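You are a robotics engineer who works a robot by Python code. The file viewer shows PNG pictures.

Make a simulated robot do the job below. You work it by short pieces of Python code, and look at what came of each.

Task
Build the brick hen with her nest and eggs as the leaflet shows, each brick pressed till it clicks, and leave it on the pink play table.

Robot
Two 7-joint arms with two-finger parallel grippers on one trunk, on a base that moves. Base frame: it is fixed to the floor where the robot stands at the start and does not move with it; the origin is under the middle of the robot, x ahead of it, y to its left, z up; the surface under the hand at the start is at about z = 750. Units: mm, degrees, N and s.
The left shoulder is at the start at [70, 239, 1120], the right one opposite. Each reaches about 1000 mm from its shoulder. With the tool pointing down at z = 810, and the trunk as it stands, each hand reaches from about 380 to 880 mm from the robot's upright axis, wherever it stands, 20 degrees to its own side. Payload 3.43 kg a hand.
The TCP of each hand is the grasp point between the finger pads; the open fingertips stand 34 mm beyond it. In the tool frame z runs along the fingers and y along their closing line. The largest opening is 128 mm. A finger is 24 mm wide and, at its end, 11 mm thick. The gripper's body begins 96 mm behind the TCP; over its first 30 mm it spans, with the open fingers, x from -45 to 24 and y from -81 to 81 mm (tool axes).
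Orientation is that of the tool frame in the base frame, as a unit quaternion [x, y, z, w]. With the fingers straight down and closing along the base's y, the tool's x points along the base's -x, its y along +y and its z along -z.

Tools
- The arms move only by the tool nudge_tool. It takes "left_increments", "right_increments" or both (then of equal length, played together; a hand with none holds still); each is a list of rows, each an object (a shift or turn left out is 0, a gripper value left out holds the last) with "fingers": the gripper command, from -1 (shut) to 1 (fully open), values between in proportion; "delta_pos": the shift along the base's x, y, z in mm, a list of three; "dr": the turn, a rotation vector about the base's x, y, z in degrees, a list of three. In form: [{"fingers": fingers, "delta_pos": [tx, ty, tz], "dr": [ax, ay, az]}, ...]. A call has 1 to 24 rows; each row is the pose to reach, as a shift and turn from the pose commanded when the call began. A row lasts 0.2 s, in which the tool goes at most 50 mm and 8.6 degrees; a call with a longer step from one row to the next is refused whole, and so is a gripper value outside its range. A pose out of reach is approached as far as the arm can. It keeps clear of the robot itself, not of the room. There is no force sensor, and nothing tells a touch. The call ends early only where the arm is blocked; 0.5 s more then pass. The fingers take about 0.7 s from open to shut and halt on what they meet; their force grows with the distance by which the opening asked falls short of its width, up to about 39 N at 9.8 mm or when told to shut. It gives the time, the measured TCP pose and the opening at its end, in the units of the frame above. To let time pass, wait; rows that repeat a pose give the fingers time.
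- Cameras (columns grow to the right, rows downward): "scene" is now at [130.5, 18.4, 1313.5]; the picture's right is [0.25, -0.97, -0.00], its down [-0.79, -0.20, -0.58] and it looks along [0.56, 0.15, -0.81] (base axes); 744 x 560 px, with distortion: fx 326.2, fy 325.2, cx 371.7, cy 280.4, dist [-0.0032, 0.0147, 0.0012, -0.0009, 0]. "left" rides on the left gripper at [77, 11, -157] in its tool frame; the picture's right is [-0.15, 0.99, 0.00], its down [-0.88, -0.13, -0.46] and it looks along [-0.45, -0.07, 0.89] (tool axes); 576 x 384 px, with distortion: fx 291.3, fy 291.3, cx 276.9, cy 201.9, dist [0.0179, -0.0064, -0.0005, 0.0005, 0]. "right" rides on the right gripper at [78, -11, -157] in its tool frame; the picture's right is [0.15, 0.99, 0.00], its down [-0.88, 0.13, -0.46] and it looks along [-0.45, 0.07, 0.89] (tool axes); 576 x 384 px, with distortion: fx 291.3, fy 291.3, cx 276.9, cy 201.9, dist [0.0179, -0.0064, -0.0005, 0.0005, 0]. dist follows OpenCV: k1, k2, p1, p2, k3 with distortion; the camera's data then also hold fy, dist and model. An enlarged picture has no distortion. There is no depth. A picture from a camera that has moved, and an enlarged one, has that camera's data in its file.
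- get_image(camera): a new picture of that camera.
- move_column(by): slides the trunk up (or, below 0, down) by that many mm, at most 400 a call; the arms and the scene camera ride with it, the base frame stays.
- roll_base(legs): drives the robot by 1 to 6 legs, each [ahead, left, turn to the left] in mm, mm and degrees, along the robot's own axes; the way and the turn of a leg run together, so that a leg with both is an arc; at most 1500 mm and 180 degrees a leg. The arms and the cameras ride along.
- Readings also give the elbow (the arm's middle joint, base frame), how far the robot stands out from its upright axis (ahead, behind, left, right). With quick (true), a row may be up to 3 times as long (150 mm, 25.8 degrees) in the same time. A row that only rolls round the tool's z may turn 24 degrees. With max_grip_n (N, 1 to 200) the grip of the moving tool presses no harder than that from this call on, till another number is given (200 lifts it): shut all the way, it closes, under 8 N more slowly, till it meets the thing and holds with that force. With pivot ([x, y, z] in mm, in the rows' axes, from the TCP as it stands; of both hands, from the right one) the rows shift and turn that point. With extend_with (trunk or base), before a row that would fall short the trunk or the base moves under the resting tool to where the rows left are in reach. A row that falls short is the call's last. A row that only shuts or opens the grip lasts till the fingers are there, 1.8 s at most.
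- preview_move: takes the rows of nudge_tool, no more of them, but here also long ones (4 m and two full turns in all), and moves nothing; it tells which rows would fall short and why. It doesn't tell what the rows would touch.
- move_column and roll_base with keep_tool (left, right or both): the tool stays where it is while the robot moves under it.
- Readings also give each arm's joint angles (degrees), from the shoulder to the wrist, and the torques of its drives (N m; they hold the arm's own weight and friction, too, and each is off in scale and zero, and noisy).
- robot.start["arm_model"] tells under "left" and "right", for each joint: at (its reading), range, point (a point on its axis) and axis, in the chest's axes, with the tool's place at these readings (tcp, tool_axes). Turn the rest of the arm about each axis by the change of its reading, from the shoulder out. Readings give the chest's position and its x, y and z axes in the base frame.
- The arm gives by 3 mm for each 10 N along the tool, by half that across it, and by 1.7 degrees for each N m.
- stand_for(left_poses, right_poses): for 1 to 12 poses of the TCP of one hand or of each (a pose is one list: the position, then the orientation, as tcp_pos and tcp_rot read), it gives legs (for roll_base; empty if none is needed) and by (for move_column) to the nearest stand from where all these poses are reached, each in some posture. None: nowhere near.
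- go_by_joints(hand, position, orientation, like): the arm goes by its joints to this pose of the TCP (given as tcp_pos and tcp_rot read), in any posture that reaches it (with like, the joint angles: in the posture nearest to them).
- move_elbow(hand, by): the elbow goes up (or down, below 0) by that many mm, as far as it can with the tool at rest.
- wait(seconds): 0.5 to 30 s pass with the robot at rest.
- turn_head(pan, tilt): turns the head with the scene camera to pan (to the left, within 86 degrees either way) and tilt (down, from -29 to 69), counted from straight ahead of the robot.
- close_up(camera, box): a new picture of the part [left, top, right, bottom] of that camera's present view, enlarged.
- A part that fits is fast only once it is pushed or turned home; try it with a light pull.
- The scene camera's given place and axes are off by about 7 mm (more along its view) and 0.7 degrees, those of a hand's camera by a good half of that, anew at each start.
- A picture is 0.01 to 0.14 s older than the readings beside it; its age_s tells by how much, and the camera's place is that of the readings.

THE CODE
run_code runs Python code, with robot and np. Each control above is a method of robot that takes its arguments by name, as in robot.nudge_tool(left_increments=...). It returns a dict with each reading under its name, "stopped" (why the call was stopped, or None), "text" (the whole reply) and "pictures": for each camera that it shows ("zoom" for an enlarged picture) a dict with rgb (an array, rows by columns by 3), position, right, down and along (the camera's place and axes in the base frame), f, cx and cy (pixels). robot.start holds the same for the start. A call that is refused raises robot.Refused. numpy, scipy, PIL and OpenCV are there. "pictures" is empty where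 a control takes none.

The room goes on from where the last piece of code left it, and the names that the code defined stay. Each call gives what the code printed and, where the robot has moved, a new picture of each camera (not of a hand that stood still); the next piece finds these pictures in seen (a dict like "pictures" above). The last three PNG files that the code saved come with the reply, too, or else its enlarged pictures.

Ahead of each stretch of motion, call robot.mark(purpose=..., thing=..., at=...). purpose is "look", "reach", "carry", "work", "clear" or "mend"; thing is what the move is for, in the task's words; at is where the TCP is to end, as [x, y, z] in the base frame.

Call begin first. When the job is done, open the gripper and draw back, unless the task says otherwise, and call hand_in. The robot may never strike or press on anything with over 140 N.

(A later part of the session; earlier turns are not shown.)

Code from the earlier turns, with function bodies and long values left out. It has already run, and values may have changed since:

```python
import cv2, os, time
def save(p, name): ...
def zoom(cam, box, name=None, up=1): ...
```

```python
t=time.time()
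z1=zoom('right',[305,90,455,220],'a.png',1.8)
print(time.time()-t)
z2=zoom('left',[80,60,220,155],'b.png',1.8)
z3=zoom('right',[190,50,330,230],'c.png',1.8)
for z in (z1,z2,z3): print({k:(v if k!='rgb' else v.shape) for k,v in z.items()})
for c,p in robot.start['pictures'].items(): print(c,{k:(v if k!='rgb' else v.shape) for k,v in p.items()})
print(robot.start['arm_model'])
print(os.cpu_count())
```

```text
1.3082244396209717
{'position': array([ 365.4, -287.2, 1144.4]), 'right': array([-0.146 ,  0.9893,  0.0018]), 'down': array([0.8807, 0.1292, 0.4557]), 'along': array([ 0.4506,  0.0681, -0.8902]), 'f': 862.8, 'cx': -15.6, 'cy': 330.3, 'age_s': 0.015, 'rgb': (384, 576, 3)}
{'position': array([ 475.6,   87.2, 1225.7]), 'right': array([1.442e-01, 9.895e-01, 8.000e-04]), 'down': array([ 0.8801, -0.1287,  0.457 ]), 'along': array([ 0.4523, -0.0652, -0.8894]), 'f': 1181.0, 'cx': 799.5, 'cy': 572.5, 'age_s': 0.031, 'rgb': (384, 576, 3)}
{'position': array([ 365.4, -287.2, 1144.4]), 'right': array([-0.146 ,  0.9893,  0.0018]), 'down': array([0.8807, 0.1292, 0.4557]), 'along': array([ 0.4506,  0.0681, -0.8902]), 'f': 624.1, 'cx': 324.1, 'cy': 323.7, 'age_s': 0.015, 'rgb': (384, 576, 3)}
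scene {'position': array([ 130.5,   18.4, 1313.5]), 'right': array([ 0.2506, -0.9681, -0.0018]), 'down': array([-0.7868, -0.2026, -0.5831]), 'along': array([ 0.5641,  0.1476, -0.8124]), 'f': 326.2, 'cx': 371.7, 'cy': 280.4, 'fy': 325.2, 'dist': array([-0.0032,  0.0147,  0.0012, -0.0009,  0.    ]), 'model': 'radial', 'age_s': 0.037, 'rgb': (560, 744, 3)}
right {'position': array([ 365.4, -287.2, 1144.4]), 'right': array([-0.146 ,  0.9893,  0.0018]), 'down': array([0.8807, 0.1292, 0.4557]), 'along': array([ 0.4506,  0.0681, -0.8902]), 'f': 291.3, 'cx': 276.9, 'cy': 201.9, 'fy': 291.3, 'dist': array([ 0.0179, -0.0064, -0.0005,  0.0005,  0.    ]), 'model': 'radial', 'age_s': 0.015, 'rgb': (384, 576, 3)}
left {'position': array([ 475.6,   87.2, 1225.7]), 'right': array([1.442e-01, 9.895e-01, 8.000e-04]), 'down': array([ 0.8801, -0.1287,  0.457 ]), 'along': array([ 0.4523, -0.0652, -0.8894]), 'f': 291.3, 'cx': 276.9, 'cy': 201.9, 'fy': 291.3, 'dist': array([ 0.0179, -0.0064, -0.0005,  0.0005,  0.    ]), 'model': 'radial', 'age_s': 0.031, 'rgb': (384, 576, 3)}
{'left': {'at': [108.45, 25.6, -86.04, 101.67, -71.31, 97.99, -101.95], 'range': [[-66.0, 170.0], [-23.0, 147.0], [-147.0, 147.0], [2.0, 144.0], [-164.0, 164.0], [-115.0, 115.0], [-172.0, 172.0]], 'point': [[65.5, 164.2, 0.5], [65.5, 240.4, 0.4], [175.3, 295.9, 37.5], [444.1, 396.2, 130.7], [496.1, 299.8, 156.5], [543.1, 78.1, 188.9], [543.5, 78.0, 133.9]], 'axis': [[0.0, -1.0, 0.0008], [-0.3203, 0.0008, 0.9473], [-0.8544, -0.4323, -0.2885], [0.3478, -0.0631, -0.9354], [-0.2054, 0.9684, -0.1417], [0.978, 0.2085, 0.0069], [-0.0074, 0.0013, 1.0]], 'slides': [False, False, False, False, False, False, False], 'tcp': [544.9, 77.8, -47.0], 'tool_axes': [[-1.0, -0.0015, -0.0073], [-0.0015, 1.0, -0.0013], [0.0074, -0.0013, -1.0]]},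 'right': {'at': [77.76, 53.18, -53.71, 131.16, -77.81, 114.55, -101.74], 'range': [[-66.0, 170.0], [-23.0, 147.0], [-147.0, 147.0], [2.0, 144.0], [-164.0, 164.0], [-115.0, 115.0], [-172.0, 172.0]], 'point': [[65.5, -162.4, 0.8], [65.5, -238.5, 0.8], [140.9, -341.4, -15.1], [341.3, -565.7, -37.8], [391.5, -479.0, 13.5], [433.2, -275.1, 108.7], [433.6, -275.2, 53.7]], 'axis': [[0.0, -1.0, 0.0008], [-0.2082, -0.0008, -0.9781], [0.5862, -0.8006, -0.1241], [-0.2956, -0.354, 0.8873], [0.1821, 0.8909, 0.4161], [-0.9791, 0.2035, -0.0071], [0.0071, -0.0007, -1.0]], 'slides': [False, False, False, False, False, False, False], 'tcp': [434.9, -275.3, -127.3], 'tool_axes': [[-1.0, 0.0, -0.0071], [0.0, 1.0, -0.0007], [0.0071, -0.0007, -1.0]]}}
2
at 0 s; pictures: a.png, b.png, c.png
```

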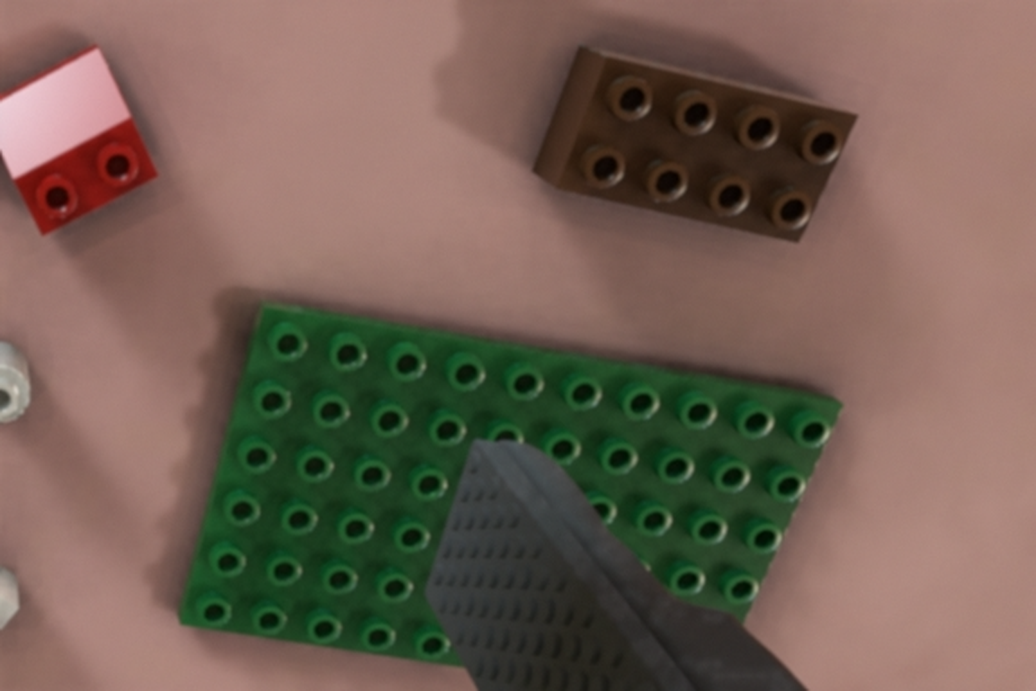

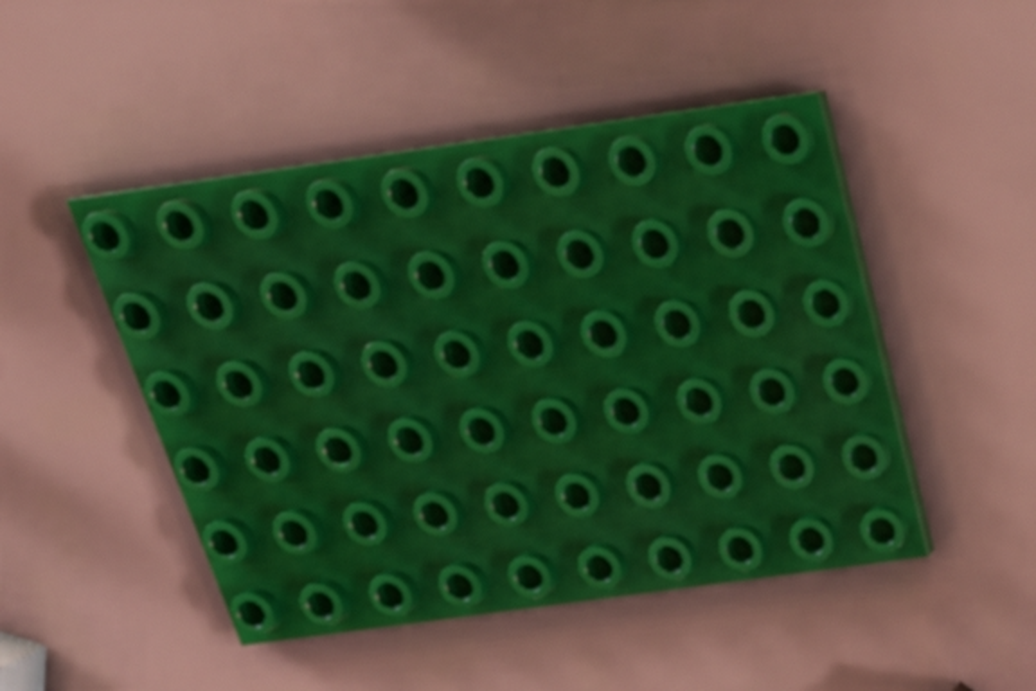

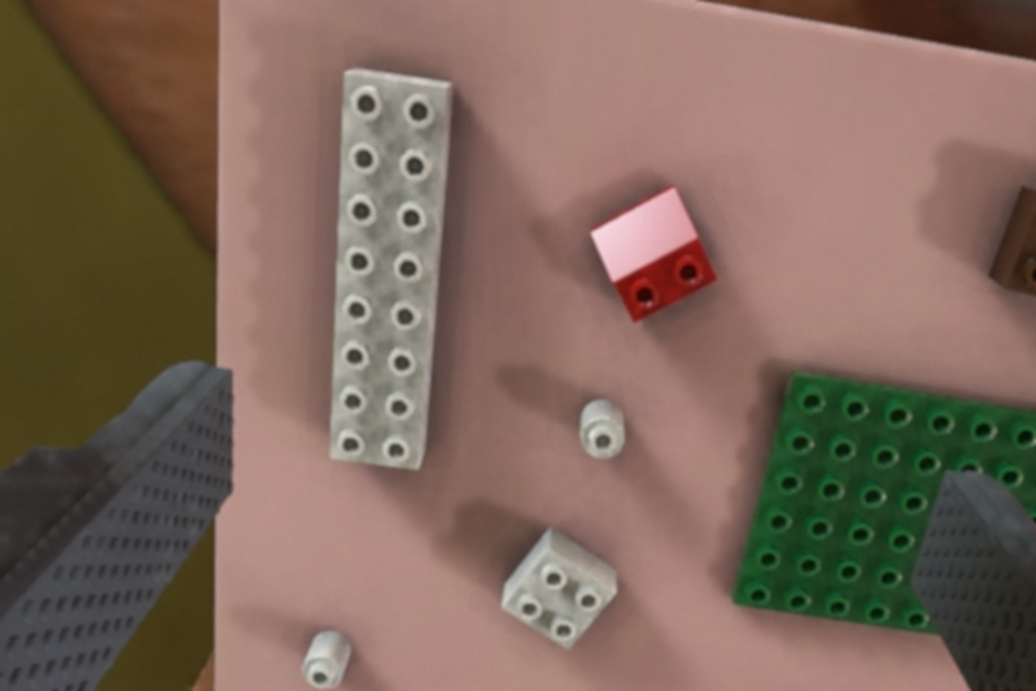

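```python
lib = r'''
import numpy as np, cv2, time, pickle
from PIL import Image
from scipy.spatial.transform import Rotation as Rot
from scipy.optimize import least_squares
from scipy import ndimage as ndi

def camR(p):
    M=np.array([p['right'],p['down'],p['along']],float).T
    U,S,Vt=np.linalg.svd(M); return U@Vt
def proj(p,X,C=None,R=None):
    if R is None: R=camR(p); C=np.asarray(p['position'],float)
    Xc=(np.atleast_2d(X)-C)@R
    x=Xc[:,0]/Xc[:,2]; y=Xc[:,1]/Xc[:,2]
    if 'dist' in p:
        k1,k2,p1,p2,k3=p['dist']; r2=x*x+y*y; g=1+k1*r2+k2*r2*r2
        x,y=x*g+2*p1*x*y+p2*(r2+2*x*x), y*g+p1*(r2+2*y*y)+2*p2*x*y
    return np.c_[p['f']*x+p['cx'],p.get('fy',p['f'])*y+p['cy']]
def ray(p,uv,R=None):
    if R is None: R=camR(p)
    uv=np.atleast_2d(np.asarray(uv,float))
    if 'dist' in p:
        K=np.array([[p['f'],0,p['cx']],[0,p['fy'],p['cy']],[0,0,1]])
        xy=cv2.undistortPoints(uv.reshape(-1,1,2),K,np.asarray(p['dist'],float)).reshape(-1,2)
    else: xy=np.c_[(uv[:,0]-p['cx'])/p['f'],(uv[:,1]-p['cy'])/p['f']]
    return np.c_[xy,np.ones(len(xy))]@R.T
def back(p,uv,z,C=None,R=None):
    d=ray(p,uv,R)
    if C is None: C=np.asarray(p['position'],float)
    return C+d*((z-C[2])/d[:,2])[:,None]
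def Rz(a):
    a=np.radians(a); c,s=np.cos(a),np.sin(a); return np.array([[c,-s,0],[s,c,0],[0,0,1.]])
def saveim(a,name,up=1):
    im=Image.fromarray(np.asarray(a).astype(np.uint8))
    if up!=1: im=im.resize((int(im.width*up),int(im.height*up)),Image.LANCZOS)
    im.save(name)
'''
open('lib1.py','w').write(lib); exec(lib)
S0=robot.start['pictures']
tiles={}
tiles['scene']=[zoom('scene',b) for b in ([435,262,559,355],[435,190,559,283],[510,195,634,288],[520,265,644,358],[520,320,644,413],[430,300,554,393],[255,235,379,328],[300,245,424,338])]
tiles['left']=[zoom('left',b) for b in ([80,60,220,155],[85,0,185,66],[250,0,370,80],[250,60,350,126],[370,50,470,116],[360,0,460,66],[145,145,245,211],[165,210,265,276],[0,40,130,127],[10,135,140,250])]
tiles['right']=[zoom('right',b) for b in ([305,140,445,233],[360,85,460,151],[170,60,330,176],[250,90,350,175],[185,180,305,275],[476,135,576,240],[310,215,410,281])]
def holes(z,thr=None,amin=10):
    g=cv2.GaussianBlur(np.asarray(z['rgb']).astype(np.float32).max(2),(0,0),1)
    m=g<thr
    lab,n=ndi.label(m); out=[]
    for i,sl in enumerate(ndi.find_objects(lab)):
        mm=lab[sl]==i+1
        if mm.sum()<amin or mm.sum()>600: continue
        c=ndi.center_of_mass(mm); out.append((c[1]+sl[1].start,c[0]+sl[0].start,mm.sum()))
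    return np.array(out)
for cam in tiles:
    z=tiles[cam][0]; h=holes(z,28)
    X=back(z,h[:,:2],761)
    print(cam,len(h),z['f'],np.median(h[:,2]))
    d=np.linalg.norm(X[:,None]-X[None],axis=2); d[d==0]=99
    print(np.median(d[(d<19)]), X.min(0),X.max(0))
```

```text
scene 69 1955.0 87.0
15.712940966469102 [ 403.65491424 -186.01391569  761.        ] [606.77893068 -40.99193726 761.        ]
left 60 1181.0 51.0
15.98378791330667 [ 490.19551007 -193.23935379  761.        ] [572.8862734  -47.96071031 761.        ]
right 73 1204.4 87.0
14.902939629761544 [ 476.52392956 -190.43774021  761.        ] [585.09142392 -43.81200355 761.        ]
at 0 s; pictures: 040_zoom.png, 041_zoom.png, 042_zoom.png
```

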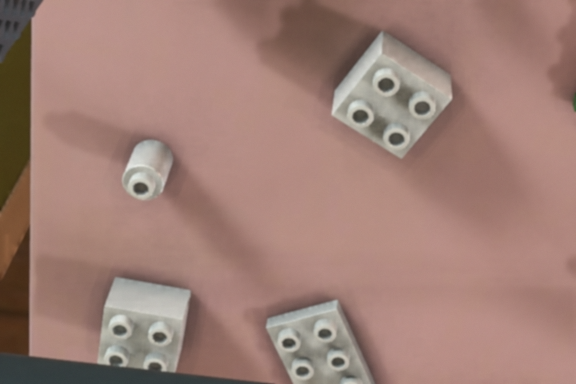

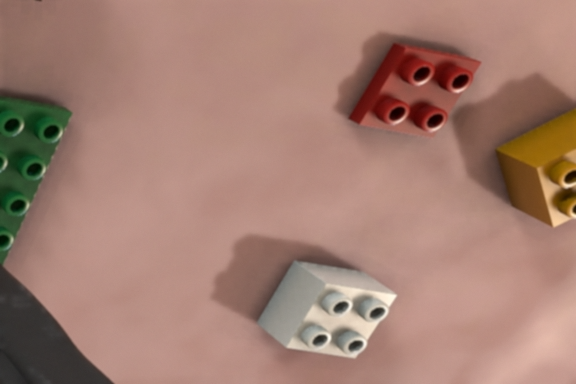

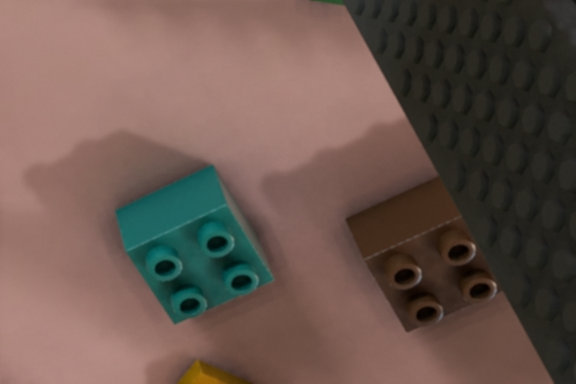

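```python
lib2 = r'''
from scipy.spatial import ConvexHull
D=dict(P=16.0,gap=0.1,H=19.2,T=6.4,sr=4.7,sh=4.5,hr=2.7,lip=4.8,er=7.8)
def geom(kind,D=D):
    # kind=(type,nx,ny): origin bottom centre; slope falls toward +x, studs on the -x column
    t,nx,ny=kind; P=D['P']; a=nx*P/2-D['gap']; b=ny*P/2-D['gap']
    h=D['T'] if t=='plate' else D['H']
    studs=[((i-(nx-1)/2)*P,(j-(ny-1)/2)*P) for i in range(nx) for j in range(ny)]
    if t=='round': return dict(t=t,h=h,studs=np.array(studs),V=None)
    if t=='slope':
        prof=[(-a,0),(a,0),(a,D['lip']),(0,h),(-a,h)]; studs=[s for s in studs if s[0]<0]
    else: prof=[(-a,0),(a,0),(a,h),(-a,h)]
    n=len(prof)
    V=np.array([(x,-b,z) for x,z in prof]+[(x,b,z) for x,z in prof],float)
    N=[]
    for k in range(n):
        d=np.array(prof[(k+1)%n])-np.array(prof[k]); v=np.array([d[1],0,-d[0]]); N.append(v/np.linalg.norm(v))
    N+= [np.array([0,-1.,0]),np.array([0,1.,0])]; N=np.array(N)
    off=(V@N.T).max(0)
    E=[]
    for k in range(n):
        E.append((k,(k+1)%n,k,n)); E.append((n+k,n+(k+1)%n,k,n+1)); E.append((k,n+k,(k-1)%n,k))
    return dict(t=t,h=h,studs=np.array(studs),V=V,N=N,off=off,E=E)
def samples(kind,D=D,step=2.0,nc=16):
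    # points, tangents, tag (0 body, 1 stud rim, 2 hole rim, 3 bottom edge), face normals
    g=geom(kind,D); X=[];T=[];G=[]
    g0=geom(kind,dict(D,P=16.,H=19.2,T=6.4,lip=4.8,gap=.1))
    if g['V'] is not None:
        for (i,j,f1,f2) in g['E']:
            L0=np.linalg.norm(g0['V'][j]-g0['V'][i]); m=max(1,int((L0-1.5)/step))
            d=g['V'][j]-g['V'][i]
            for s in (np.arange(m)+1)/(m+1):
                X.append(g['V'][i]+s*d);T.append(d/np.linalg.norm(d));G.append(3 if g['V'][i][2]==0 and g['V'][j][2]==0 else 0)
    else:
        for zz,tag in ((0,3),(g['h'],0)):
            for a in np.arange(36)*2*np.pi/36:
                X.append((D['er']*np.cos(a),D['er']*np.sin(a),zz));T.append((-np.sin(a),np.cos(a),0));G.append(tag)
    for s in g['studs']:
        for r,tag in ((D['sr'],1),(D['hr'],2)):
            for a in (np.arange(nc)+.5)*2*np.pi/nc:
                X.append((s[0]+r*np.cos(a),s[1]+r*np.sin(a),g['h']+D['sh']));T.append((-np.sin(a),np.cos(a),0));G.append(tag)
    return np.array(X,float),np.array(T,float),np.array(G)
def hit_convex(O,X,N,off,eps=0.05):
    d=X-O; den=d@N.T; num=(off-eps)-O@N.T
    with np.errstate(divide='ignore',invalid='ignore'): t=num/den
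    t0=np.where(den<0,t,-np.inf).max(1); t1=np.where(den>0,t,np.inf).min(1)
    return (np.maximum(t0,0)<np.minimum(t1,1))
def hit_cyl(O,X,c,r,z0,z1,eps=0.05):
    d=X-O; o=O[:2]-c; A=(d[:,:2]**2).sum(1); B=d[:,:2]@o; C=o@o-(r-eps)**2
    disc=B*B-A*C; ok=disc>0; s=np.sqrt(np.maximum(disc,0))
    ta=(-B-s)/A; tb=(-B+s)/A
    za=(z0+eps-O[2])/d[:,2]; zb=(z1-eps-O[2])/d[:,2]
    t0=np.maximum(np.maximum(ta,np.minimum(za,zb)),0); t1=np.minimum(np.minimum(tb,np.maximum(za,zb)),1)
    return ok&(t0<t1)
def occluded(C,Xw,bodies,D=D):
    occ=np.zeros(len(Xw),bool)
    for kind,R,t in bodies:
        O=(C-t)@R; X=(Xw-t)@R
        if kind[0]=='cvx':
            occ|=hit_convex(O,X,kind[1],kind[2],0); continue
        g=geom(kind,D)
        # quick cull
        N6=np.r_[np.eye(3),-np.eye(3)]; o6=np.array([kind[1]*8+1,kind[2]*8+1,g['h']+6,kind[1]*8+1,kind[2]*8+1,1])
        c=np.where(hit_convex(O,X,N6,o6,0)&~occ)[0]
        if len(c)==0: continue
        Xs=X[c]
        o=hit_convex(O,Xs,g['N'],g['off']) if g['V'] is not None else hit_cyl(O,Xs,np.zeros(2),D['er'],0,g['h'])
        for s in g['studs']: o|=hit_cyl(O,Xs,s,D['sr'],g['h']-1,g['h']+D['sh'])
        occ[c[o]]=True
    return occ
def prep(p):
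    if 'lin' not in p:
        a=np.asarray(p['rgb']).astype(np.float32)
        p['lin']=cv2.GaussianBlur(a,(0,0),0.8)
    return p['lin']
def measure(p,C,R,kind,Rp,tp,bodies,rng=1.5,D=D,mask=None,minc=2.0,tags=(0,1,2,3),step=2.0):
    X,T,G=samples(kind,D,step)
    Xw=X@Rp.T+tp; Tw=T@Rp.T
    uv=proj(p,Xw,C,R); H,W=p['rgb'].shape[:2]
    dist=(Xw-C)@R[:,2]; sc=p['f']/np.median(dist)
    k=max(2.5,rng*sc)
    ok=(dist>10)&(uv[:,0]>k+2)&(uv[:,0]<W-k-3)&(uv[:,1]>k+2)&(uv[:,1]<H-k-3)&np.isin(G,tags)
    idx=np.where(ok)[0]
    if len(idx)==0: return None
    idx=idx[~occluded(C,Xw[idx],bodies,D)]
    if mask is not None and len(idx): idx=idx[~mask[uv[idx,1].astype(int),uv[idx,0].astype(int)]]
    if len(idx)==0: return None
    u=uv[idx]; t=proj(p,Xw[idx]+0.1*Tw[idx],C,R)-u; t/=np.linalg.norm(t,axis=1)[:,None]+1e-9
    n=np.c_[t[:,1],-t[:,0]]
    s=np.arange(-np.ceil(k)-1,np.ceil(k)+1.01,0.5)
    im=prep(p); prof=0
    for w in (-1,0,1):
        q=u[:,None]+s[None,:,None]*n[:,None]+w*t[:,None]*(0.15*sc)
        prof=prof+cv2.remap(im,q[...,0].astype(np.float32),q[...,1].astype(np.float32),cv2.INTER_CUBIC,borderMode=cv2.BORDER_REPLICATE)/3
    g=np.linalg.norm(prof[:,2:]-prof[:,:-2],axis=2); ss=s[1:-1]
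    pk=np.zeros_like(g,bool); pk[:,1:-1]=(g[:,1:-1]>=g[:,:-2])&(g[:,1:-1]>g[:,2:])
    sco=np.where(pk,g*np.exp(-(ss/k)**2),0)
    j=sco.argmax(1); r=np.arange(len(j)); good=(g[r,j]>minc)&pk[r,j]
    j=np.clip(j,1,len(ss)-2); a,b,c=g[r,j-1],g[r,j],g[r,j+1]
    d=ss[j]+0.5*np.clip(0.5*(a-c)/(a-2*b+c-1e-9),-1,1)
    return dict(p=p,kind=kind,idx=idx[good],X=X[idx[good]],G=G[idx[good]],uv=(u+d[:,None]*n)[good],n=n[good],w=np.minimum(b[good]/12,1)**.5,sc=sc,d=d[good]/sc,step=step)
def resid(m,C,R,Rp,tp,X=None):
    X=m['X'] if X is None else X
    return ((proj(m['p'],X@Rp.T+tp,C,R)-m['uv'])*m['n']).sum(1)/m['sc']*m['w']
def draw(p,C,R,bodies,occl=None,up=2,D=D,ms=None):
    im=cv2.resize(np.asarray(p['rgb']).astype(np.uint8),None,fx=up,fy=up,interpolation=cv2.INTER_CUBIC)
    for kind,Rp,tp in bodies:
        if kind[0]=='cvx': continue
        X,T,G=samples(kind,D,1.0); Xw=X@Rp.T+tp
        uv=(proj(p,Xw,C,R)+.5)*up-.5
        ok=(uv[:,0]>0)&(uv[:,0]<im.shape[1])&(uv[:,1]>0)&(uv[:,1]<im.shape[0])&((Xw-C)@R[:,2]>5)
        if not ok.any(): continue
        v=~occluded(C,Xw[ok],occl or bodies,D)
        for q in uv[ok][v]: cv2.circle(im,(int(q[0]*16),int(q[1]*16)),16,(0,255,255),-1,cv2.LINE_AA,4)
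    return im
'''
open('lib2.py','w').write(lib2); exec(lib2)
# initial poses from hand-picked studs in the three overview zooms
za=zoom('scene',[255,240,405,340]); zb=zoom('scene',[435,190,635,310]); zc=zoom('scene',[435,270,645,415])
init={
 'green':(('plate',10,6),zc,[((-72,-40),(76,335)),((72,-40),(563,449)),((72,40),(566,229)),((-72,40),(110,131))]),
 'brownA':(('brick',4,2),zc,[((-24,-8),(180,559)),((24,-8),(355,608)),((24,8),(361,556)),((-24,8),(189,510))]),
 'brownB':(('brick',4,2),zb,[((-24,-8),(123,586)),((24,-8),(246,537)),((24,8),(217,505)),((-24,8),(94,552))]),
 'long':(('brick',8,2),zc,[((-56,-8),(1235,823)),((56,-8),(1150,442)),((56,8),(1092,432)),((-56,8),(1167,809))]),
 'wingL':(('slope',2,4),za,[((-8,24),(156,514)),((-8,-24),(336,590))]),
 'wingR':(('slope',2,4),zb,[((-8,-24),(718,277)),((-8,24),(855,332))]),
 'whiteL':(('brick',2,2),za,[((-8,-8),(1089,380)),((8,-8),(1156,394)),((8,8),(1173,342)),((-8,8),(1107,327))]),
 'whiteM':(('brick',2,2),zc,[((-8,-8),(801,238)),((8,-8),(852,266)),((8,8),(874,233)),((-8,8),(822,205))]),
 'whiteR':(('brick',2,2),zb,[((-8,-8),(1100,599)),((-8,8),(1095,564))]),
 'wplate':(('plate',4,2),zb,[((-24,-8),(908,580)),((24,-8),(827,474)),((24,8),(787,483)),((-24,8),(865,587))]),
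 'orange':(('brick',2,2),zb,[((-8,-8),(1051,340)),((8,-8),(1092,366)),((8,8),(1121,349)),((-8,8),(1080,322))]),
 'blue':(('brick',3,2),zb,[((-16,-8),(372,227)),((16,-8),(460,228)),((16,8),(449,197)),((-16,8),(362,196))]),
 'red3':(('plate',3,2),zb,[((-16,-8),(550,437)),((16,-8),(646,457)),((16,8),(646,423)),((-16,8),(549,405))]),
 'teal':(('brick',2,2),zb,[((-8,-8),(418,577)),((8,-8),(458,559)),((8,8),(425,526)),((-8,8),(386,544))]),
 'yplate':(('plate',4,2),zb,[((-24,-8),(353,437)),((24,-8),(404,355)),((24,8),(361,338)),((-24,8),(309,418))]),
 'bslope':(('slope',2,2),za,[((-8,-8),(437,181)),((-8,8),(494,201))]),
 'rslope':(('slope',2,2),zc,[((-8,-8),(787,599)),((-8,8),(833,578))]),
 'red2':(('plate',2,2),za,[((-8,-8),(1031,754)),((8,-8),(1103,772)),((8,8),(1123,711)),((-8,8),(1053,692))]),
 'spare':(('brick',2,2),za,[((-8,-8),(774,606)),((8,-8),(839,576)),((8,8),(807,523)),((-8,8),(741,553))]),
 'eggA':(('round',1,1),zb,[((0,0),(172,284))]),
 'eggB':(('round',1,1),zc,[((0,0),(835,417))]),
 'eggC':(('round',1,1),zb,[((0,0),(1176,783))]),
}
ZT=750.
parts={}
for nme,(kind,z,pts) in init.items():
    L=np.array([a for a,b in pts],float); uv=(np.array([b for a,b in pts],float)+.5)/1.8-.5
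    W=back(z,uv,ZT+geom(kind)['h']+D['sh'])[:,:2]
    if len(L)>1:
        l=(L-L.mean(0))@[1,1j]; w=(W-W.mean(0))@[1,1j]; q=(w*l.conj()).sum()/(abs(l)**2).sum(); yaw=np.degrees(np.angle(q))
    else: yaw=0;q=1
    c=W.mean(0)-Rz(yaw)[:2,:2]@L.mean(0)
    parts[nme]=dict(kind=kind,x=np.array([c[0],c[1],yaw]))
    print(nme,parts[nme]['x'].round(1),round(abs(q),3))
```

```text
green [ 507.7 -114.9  -91. ] 0.985
brownA [ 404.9 -102.   -92.8] 0.984
brownB [617.5 -51.9 -50.1] 0.98
long [ 447.9 -335.8    1.3] 0.984
wingL [435.2 276.7 -10.5] 0.989
wingR [ 774.1 -246.8  159.4] 0.994
whiteL [527.6 100.8 -91.1] 0.99
whiteM [ 554.5 -261.9 -116.3] 0.992
whiteR [ 675.1 -345.4  -91.9] 0.928
wplate [ 691.  -268.7   27.9] 0.97
orange [ 786.8 -348.5 -131.9] 0.982
blue [ 797.7 -121.   -76.3] 0.997
red3 [ 716.8 -190.   -91.4] 0.993
teal [ 634.8 -130.   -47.7] 0.991
yplate [ 717.5 -109.4  -19.2] 0.974
bslope [529.4 270.  170.9] 0.991
rslope [ 426.3 -249.9 -143. ] 0.988
red2 [436.1  90.5 -92.3] 1.0
spare [454.3 160.5 -46.1] 1.002
eggA [738.4 -40.8   0. ] 1
eggB [ 489.3 -256.1    0. ] 1
eggC [ 599.  -349.1    0. ] 1
at 0 s; pictures: 043_zoom.png, 044_zoom.png, 045_zoom.png
```

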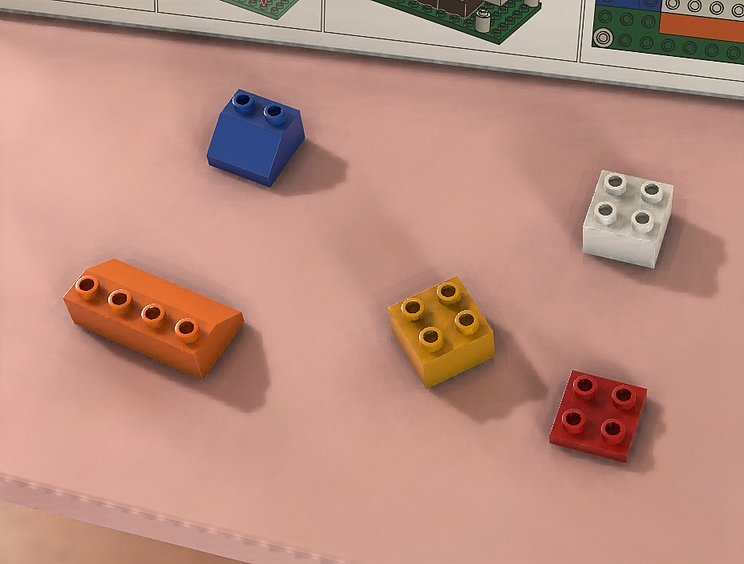

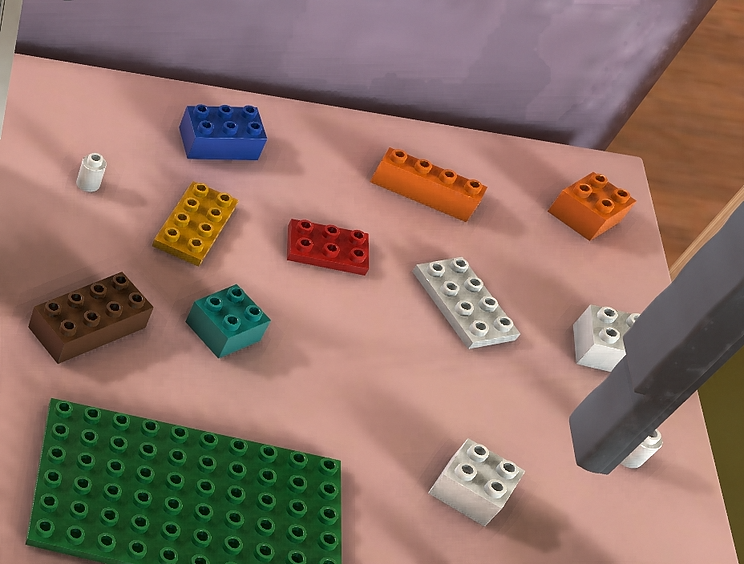

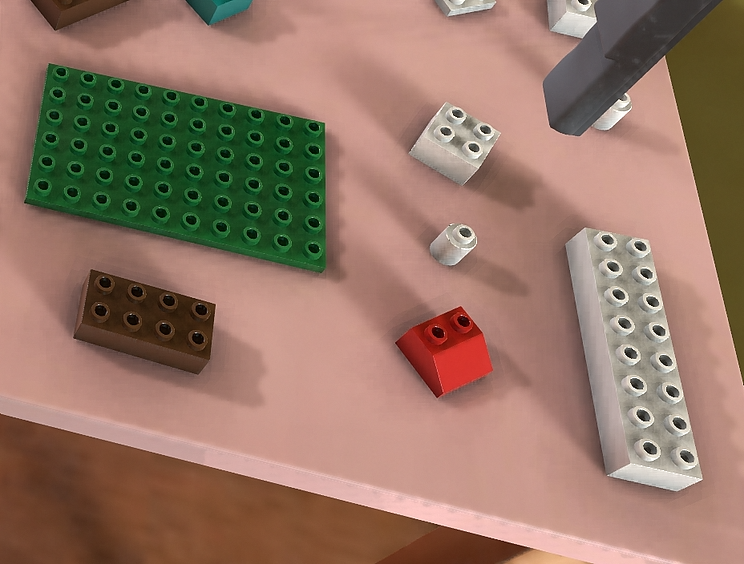

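```python
def body(n,zt=None):
    q=parts[n]; return (q['kind'],Rz(q['x'][2]),np.array([q['x'][0],q['x'][1],ZT if zt is None else zt]))
def campose(p,c):
    R=camR(p); return np.asarray(p['position'],float)+c[:3], Rot.from_rotvec(np.radians(c[3:])).as_matrix()@R
names=list(parts)
cs=np.zeros(6)
dk=['gap','H','T','sr','sh','hr','lip','er']
def fit_scene(rng,fitd):
    global cs
    B=[body(n) for n in names]; M=[]
    for p in tiles['scene']:
        C,R=campose(p,cs)
        for i,n in enumerate(names):
            m=measure(p,C,R,*B[i],B,rng=rng)
            if m and len(m['idx'])>10: m['i']=i; M.append(m)
    def un(x):
        c=np.r_[0,0,x[0],x[1],x[2],0]; P=x[3:3+3*len(names)].reshape(-1,3); d=dict(D)
        if fitd: d.update(zip(dk,x[3+3*len(names):]))
        return c,P,d
    cache={}
    def f(x):
        c,P,d=un(x); out=[]
        for m in M:
            C,R=campose(m['p'],c); key=(m['kind'],tuple(d.values()))
            if key not in cache: cache[key]=samples(m['kind'],d)[0]
            q=P[m['i']]
            out.append(resid(m,C,R,Rz(q[2]),np.array([q[0],q[1],ZT]),cache[key][m['idx']]))
        out.append((x-x0)*0.01)
        return np.concatenate(out)
    x0=np.r_[cs[2:5],np.concatenate([parts[n]['x'] for n in names]),[D[k] for k in dk] if fitd else []]
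    s=least_squares(f,x0,loss='cauchy',f_scale=max(0.15,rng/4),max_nfev=12)
    cs,P,d=un(s.x); D.update(d)
    for n,q in zip(names,P): parts[n]['x']=q.copy()
    print(rng,cs.round(2),np.median(abs(s.fun)).round(3),{k:round(float(v),2) for k,v in D.items()})
t=time.time()
fit_scene(1.5,False);fit_scene(1.5,True);fit_scene(1.0,True);fit_scene(0.6,True)
print(time.time()-t)
B=[body(n) for n in names]
for nm,k in zip('abc',(1,3,6)):
    p=tiles['scene'][k]; saveim(draw(p,*campose(p,cs),B),nm+'.png')
```

```text
1.5 [ 0.    0.    4.71 -0.1  -0.49  0.  ] 0.188 {'P': 16.0, 'gap': 0.1, 'H': 19.2, 'T': 6.4, 'sr': 4.7, 'sh': 4.5, 'hr': 2.7, 'lip': 4.8, 'er': 7.8}
1.5 [ 0.    0.    2.44 -0.18 -0.61  0.  ] 0.069 {'P': 16.0, 'gap': 0.32, 'H': 19.08, 'T': 6.16, 'sr': 4.65, 'sh': 4.09, 'hr': 2.9, 'lip': 6.5, 'er': 7.79}
1.0 [ 0.    0.    2.16 -0.2  -0.63  0.  ] 0.058 {'P': 16.0, 'gap': 0.34, 'H': 19.13, 'T': 6.26, 'sr': 4.67, 'sh': 4.01, 'hr': 2.9, 'lip': 6.77, 'er': 7.76}
0.6 [ 0.    0.    2.03 -0.21 -0.64  0.  ] 0.056 {'P': 16.0, 'gap': 0.35, 'H': 19.15, 'T': 6.3, 'sr': 4.66, 'sh': 3.99, 'hr': 2.9, 'lip': 6.85, 'er': 7.73}
44.230610370635986
at 0 s; pictures: a.png, b.png, c.png
```

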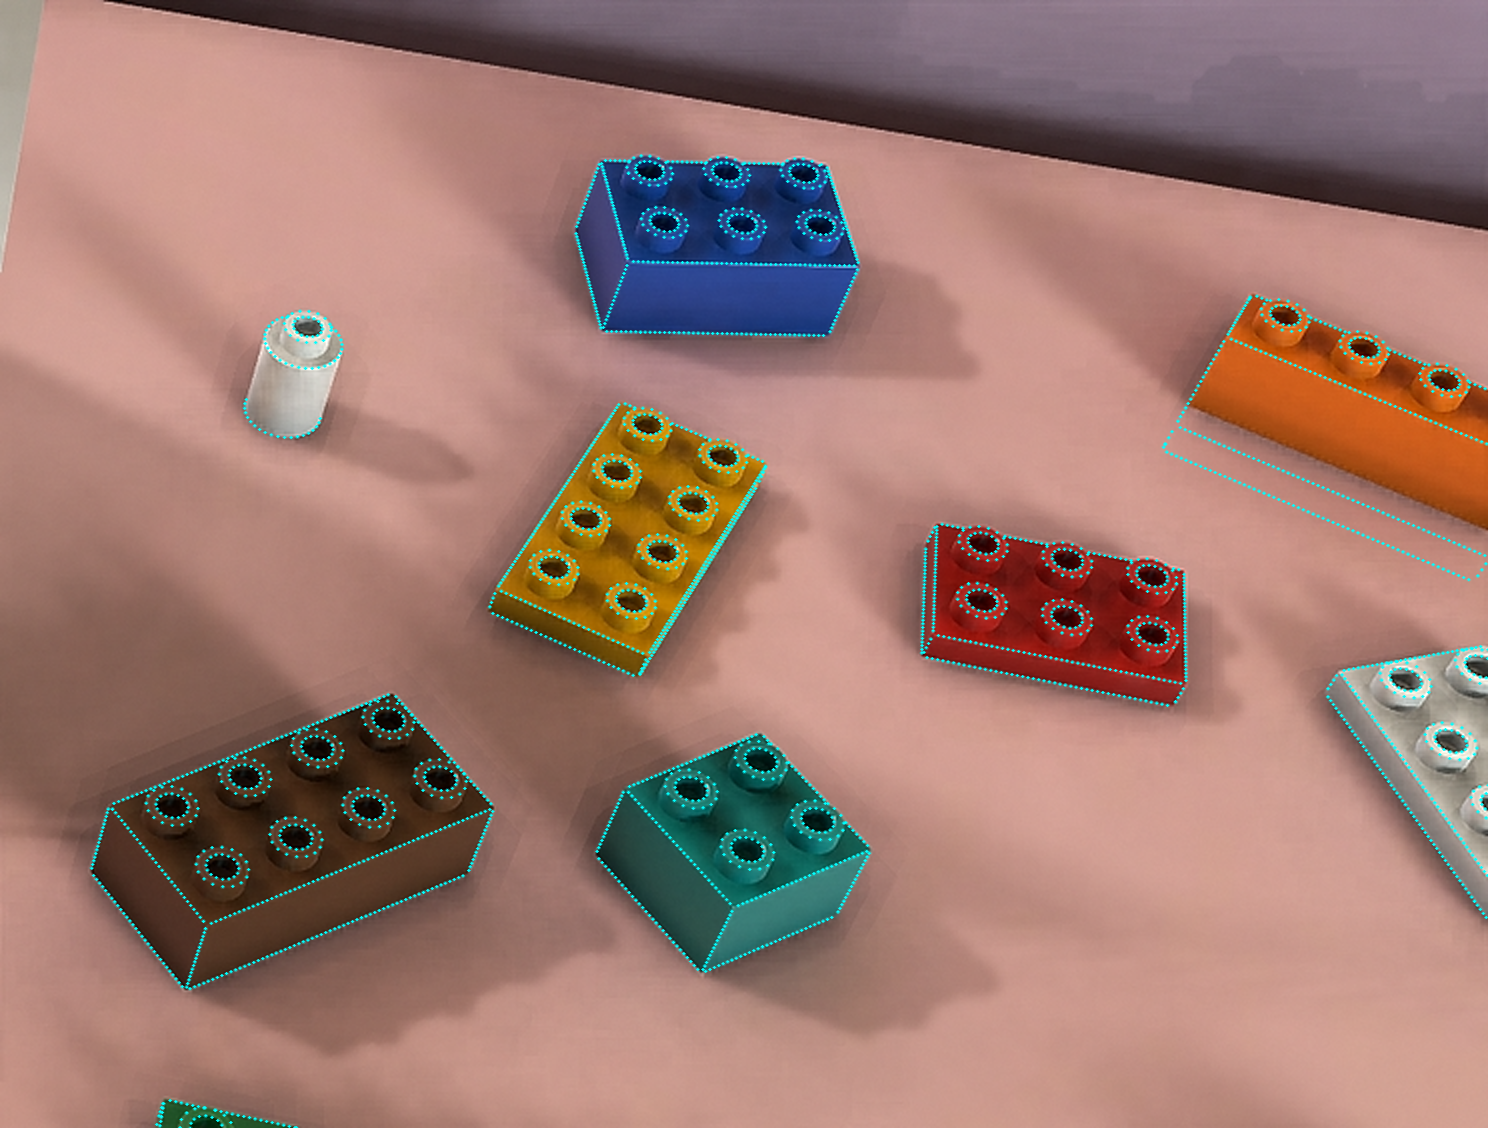

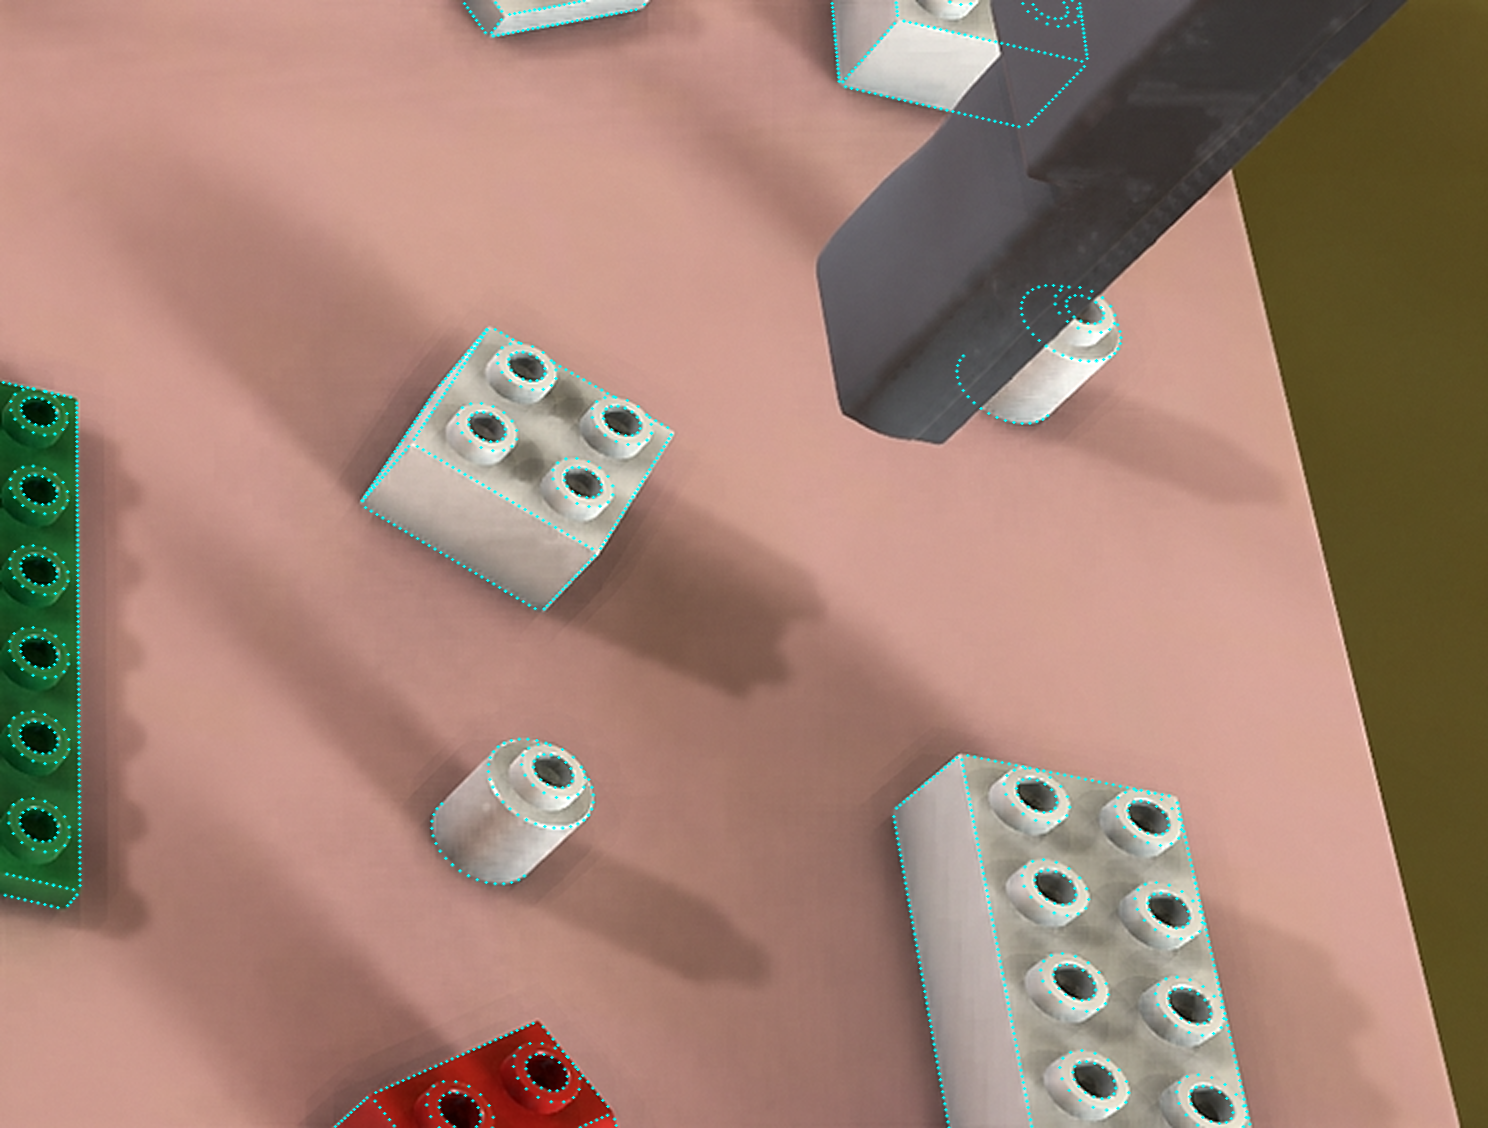

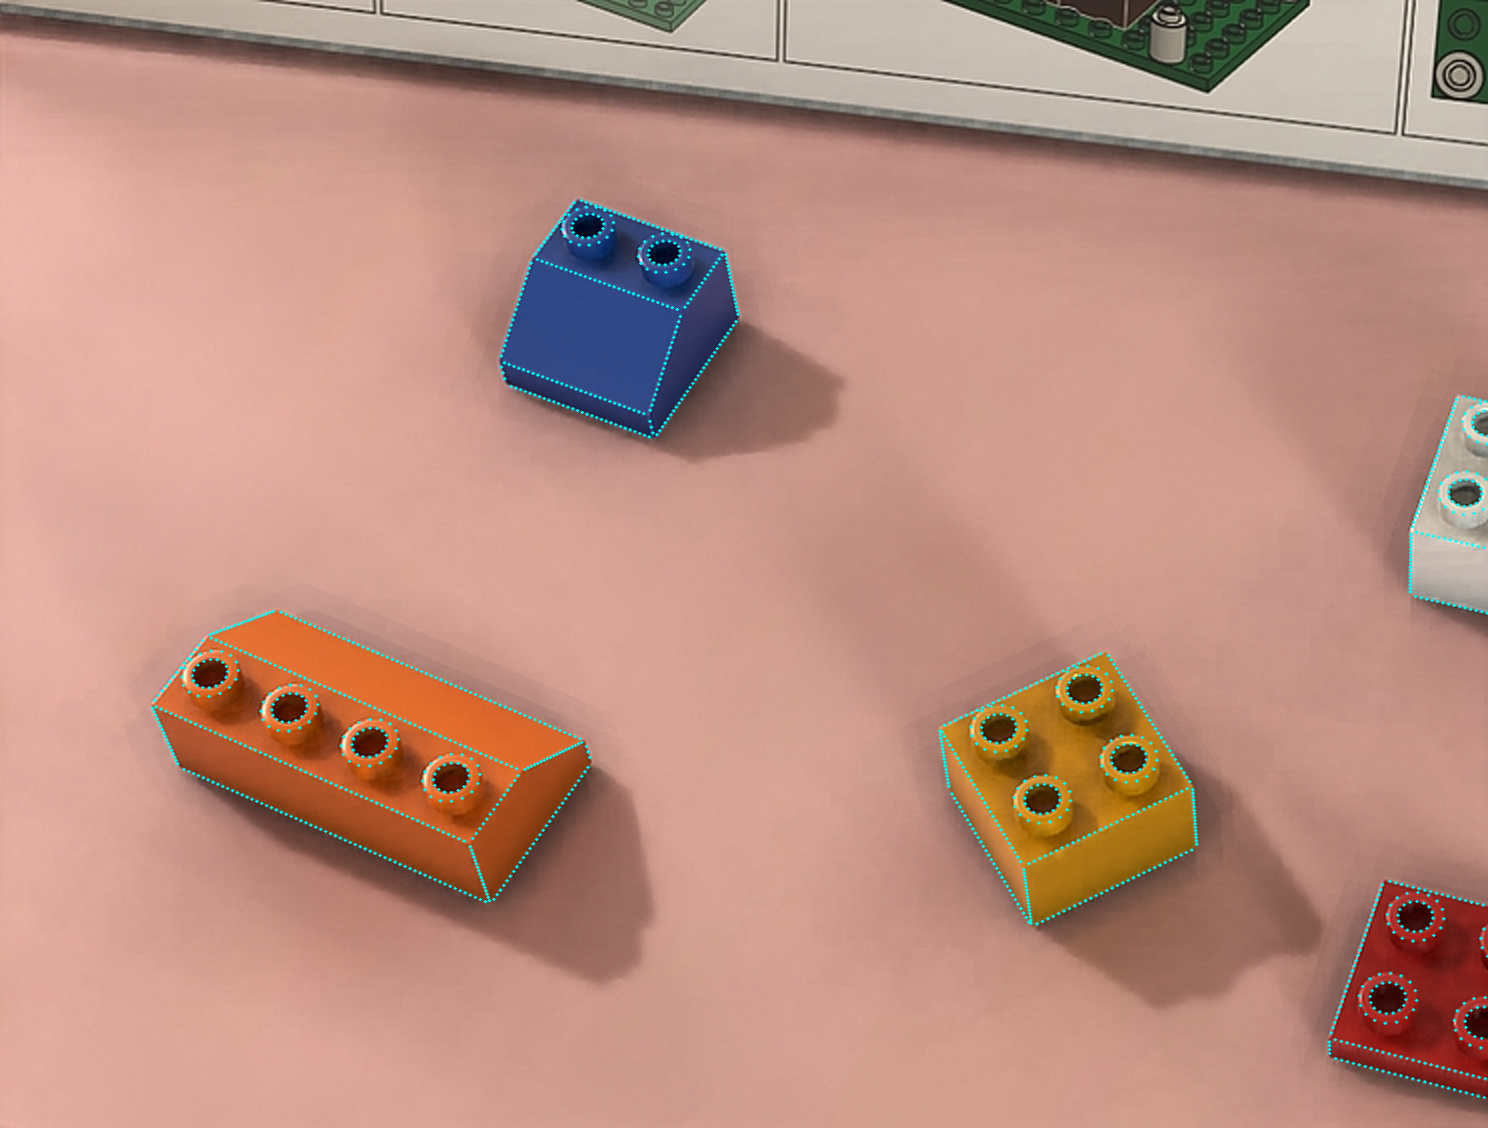

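```python
q=parts['wingR']['x']; c=q[:2]+Rz(q[2])[:2,:2]@[-16,0]; parts['wingR']['x']=np.r_[c,q[2]-180]
D.update(gap=0.3,H=19.2,T=6.4,sr=4.7,sh=4.0,hr=2.9,lip=6.6,er=7.75)
fit_scene(1.0,False);fit_scene(0.6,False)
B=[body(n) for n in names]
ch={}
for cam in ('left','right'):
    z=tiles[cam][0]; h=holes(z,28); h=h[(h[:,2]>35)&(h[:,2]<130)]
    X=back(z,h[:,:2],760.4)
    k,Rg,tg=body('green'); L=(X-tg)@Rg
    print(cam,len(h),np.percentile(L[:,0],[3,97]),np.percentile(L[:,1],[3,97]))
```

```text
1.0 [ 0.    0.    2.56 -0.18 -0.65  0.  ] 0.07 {'P': 16.0, 'gap': 0.3, 'H': 19.2, 'T': 6.4, 'sr': 4.7, 'sh': 4.0, 'hr': 2.9, 'lip': 6.6, 'er': 7.75}
0.6 [ 0.    0.    2.5  -0.18 -0.66  0.  ] 0.066 {'P': 16.0, 'gap': 0.3, 'H': 19.2, 'T': 6.4, 'sr': 4.7, 'sh': 4.0, 'hr': 2.9, 'lip': 6.6, 'er': 7.75}
left 51 [-70.21677249  73.88575748] [-28.7256699   51.43327633]
right 68 [-72.21046517  70.59934887] [-42.22580208  64.36065116]
at 0 s; pictures: none, as the robot has not moved
```

```python
lib3=r'''
def coarse(p,C,R,kind,Rp,tp,bodies,rng=7,mask=None):
    # best image shift (px) of the projected model
    X,T,G=samples(kind,D,2.0); Xw=X@Rp.T+tp; uv=proj(p,Xw,C,R); H,W=p['rgb'].shape[:2]
    sc=p['f']/np.median((Xw-C)@R[:,2])
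    ok=(uv[:,0]>0)&(uv[:,0]<W)&(uv[:,1]>0)&(uv[:,1]<H)
    if ok.sum()<20: return None
    ok&=~occluded(C,Xw,bodies)
    if ok.sum()<20: return None
    u=uv[ok]; t=proj(p,Xw[ok]+0.1*(T@Rp.T)[ok],C,R)-u; t/=np.linalg.norm(t,axis=1)[:,None]+1e-9; n=np.c_[t[:,1],-t[:,0]]
    im=cv2.GaussianBlur(np.sqrt(prep(p)+2),(0,0),max(1,0.3*sc))
    gx=cv2.Sobel(im,cv2.CV_32F,1,0); gy=cv2.Sobel(im,cv2.CV_32F,0,1)
    st=max(1,int(sc*0.4)); k=int(rng*sc); sh=np.arange(-k,k+1,st)
    if len(u)>500:
        ii=np.random.RandomState(0).choice(len(u),500,False); u=u[ii]; n=n[ii]
    ui=np.round(u).astype(int); S=np.zeros((len(sh),len(sh)))
    for a,dy in enumerate(sh):
        yy=np.clip(ui[:,1]+dy,0,H-1)[None]; xx=np.clip(ui[None,:,0]+sh[:,None],0,W-1)
        v=np.linalg.norm(gx[yy,xx]*n[None,:,0,None]+gy[yy,xx]*n[None,:,1,None],axis=2)
        S[a]=np.sqrt(v).mean(1)
    a,b=np.unravel_index(S.argmax(),S.shape)
    return np.array([sh[b],sh[a]],float),S.max()/np.median(S),sc
def fitcam(pics,C,R,B,use=None,rngs=(1.5,1.0,0.6),occl=None,verbose=False,prior=0.02):
    # 6-dof camera pose against known bodies
    for rng in rngs:
        M=[]
        for p in pics:
            for i,b in enumerate(B):
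                if b[0][0]=='cvx' or (use is not None and i not in use): continue
                m=measure(p,C,R,*b,occl or B,rng=rng)
                if m and len(m['idx'])>8: m['b']=b; M.append(m)
        def un(x): return C+x[:3],Rot.from_rotvec(np.radians(x[3:])).as_matrix()@R
        def f(x):
            c,r=un(x); return np.concatenate([resid(m,c,r,m['b'][1],m['b'][2]) for m in M]+[x*prior])
        s=least_squares(f,np.zeros(6),loss='cauchy',f_scale=max(.12,rng/5),max_nfev=15)
        C,R=un(s.x)
        if verbose: print(rng,s.x.round(2),len(s.fun),np.median(abs(s.fun)).round(3))
    return C,R,M
'''
open('lib3.py','w').write(lib3); exec(lib3)
hc0={}
for cam in ('left','right'):
    obs=[]
    p0=tiles[cam][0]; C,R=np.array(p0['position']),camR(p0)
    for p in tiles[cam]:
        for n,b in zip(names,B):
            u=proj(p,b[2]+[0,0,15])[0]
            if not(40<u[0]<536 and 40<u[1]<344) or n=='green': continue
            r=coarse(p,C,R,*b,B,rng=16)
            if r and r[1]>1.5: obs.append((p,b[2]+[0,0,15],u+r[0],r[2])); print(cam,n,(r[0]/r[2]).round(1),round(r[1],2))
    def f(x):
        return np.concatenate([(proj(p,X,C+x[:3],Rot.from_rotvec(np.radians(x[3:])).as_matrix()@R)[0]-u)/sc for p,X,u,sc in obs]+[x*0.02])
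    s=least_squares(f,np.zeros(6),loss='soft_l1',f_scale=0.5); x=s.x
    C1,R1,M=fitcam(tiles[cam],C+x[:3],Rot.from_rotvec(np.radians(x[3:])).as_matrix()@R,B,verbose=True)
    hc0[cam]=(C1,R1); print(cam,(C1-C).round(2),np.degrees(Rot.from_matrix(R1@R.T).as_rotvec()).round(2))
```

```text
left brownA [ 2.1 12.9] 2.83
left red2 [-0.9 13.2] 2.99
left spare [-1.7 13.3] 2.82
left whiteL [-1.3 12.1] 3.5
left bslope [-3.3 12.4] 4.08
left brownB [ 0. 11.] 2.76
left teal [ 0.9 10.7] 2.11
left blue [-0.3 10.3] 2.45
left yplate [ 0.  10.1] 2.2
left eggA [-0.6 10. ] 3.03
left rslope [ 3.5 12.2] 2.94
left eggB [ 2.7 11.3] 3.6
left whiteM [ 1.9 10.6] 2.28
left whiteR [1.6 9.8] 2.2
left wplate [ 1.1 10. ] 2.05
left eggC [ 2.6 10.2] 2.66
1.5 [ 0.04  0.15 -0.1  -0.01  0.01 -0.01] 7493 0.145
1.0 [ 0.01 -0.02  0.    0.    0.    0.  ] 7504 0.139
0.6 [ 0.04 -0.01 -0.    0.    0.    0.  ] 7485 0.138
left [-8.68  2.3   0.22] [0.03 0.33 0.07]
right brownA [ 2.4 -0.7] 2.99
right long [ 3.5 -2.7] 2.48
right rslope [ 3.1 -1.9] 3.31
right rslope [ 3.4 -1.7] 3.74
right eggB [ 3.  -2.4] 3.46
right whiteM [ 2.5 -3.3] 2.62
right eggC [ 3.4 -4.5] 3.38
right whiteL [-1.2 -1.2] 2.52
right red2 [0. 0.] 2.3
right brownB [ 0.6 -3.3] 2.14
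right teal [ 1.1 -3.9] 2.66
1.5 [ 0.15  0.14 -0.1  -0.02  0.01  0.02] 6187 0.137
1.0 [-0.03 -0.01 -0.01  0.   -0.    0.  ] 6078 0.128
0.6 [ 0.   -0.03 -0.01  0.    0.   -0.  ] 6072 0.125
right [-2.27 -3.68  2.12] [-0.01 -0.63  0.4 ]
at 0 s; pictures: none, as the robot has not moved
```

```python
f1=zoom('right',[120,130,216,194]); f2=zoom('right',[345,160,441,224]); f3=zoom('left',[120,170,216,234]); f4=zoom('left',[345,145,441,209])
saveim(np.vstack([np.hstack([f1['rgb'],f2['rgb']]),np.hstack([f3['rgb'],f4['rgb']])]),'a.png',1.2)
g1=zoom('scene',[320,0,520,185],'b.png',1.6)
g2=zoom('scene',[570,160,744,335],'c.png',1.6)
```

```text
at 0 s; pictures: a.png, b.png, c.png
```

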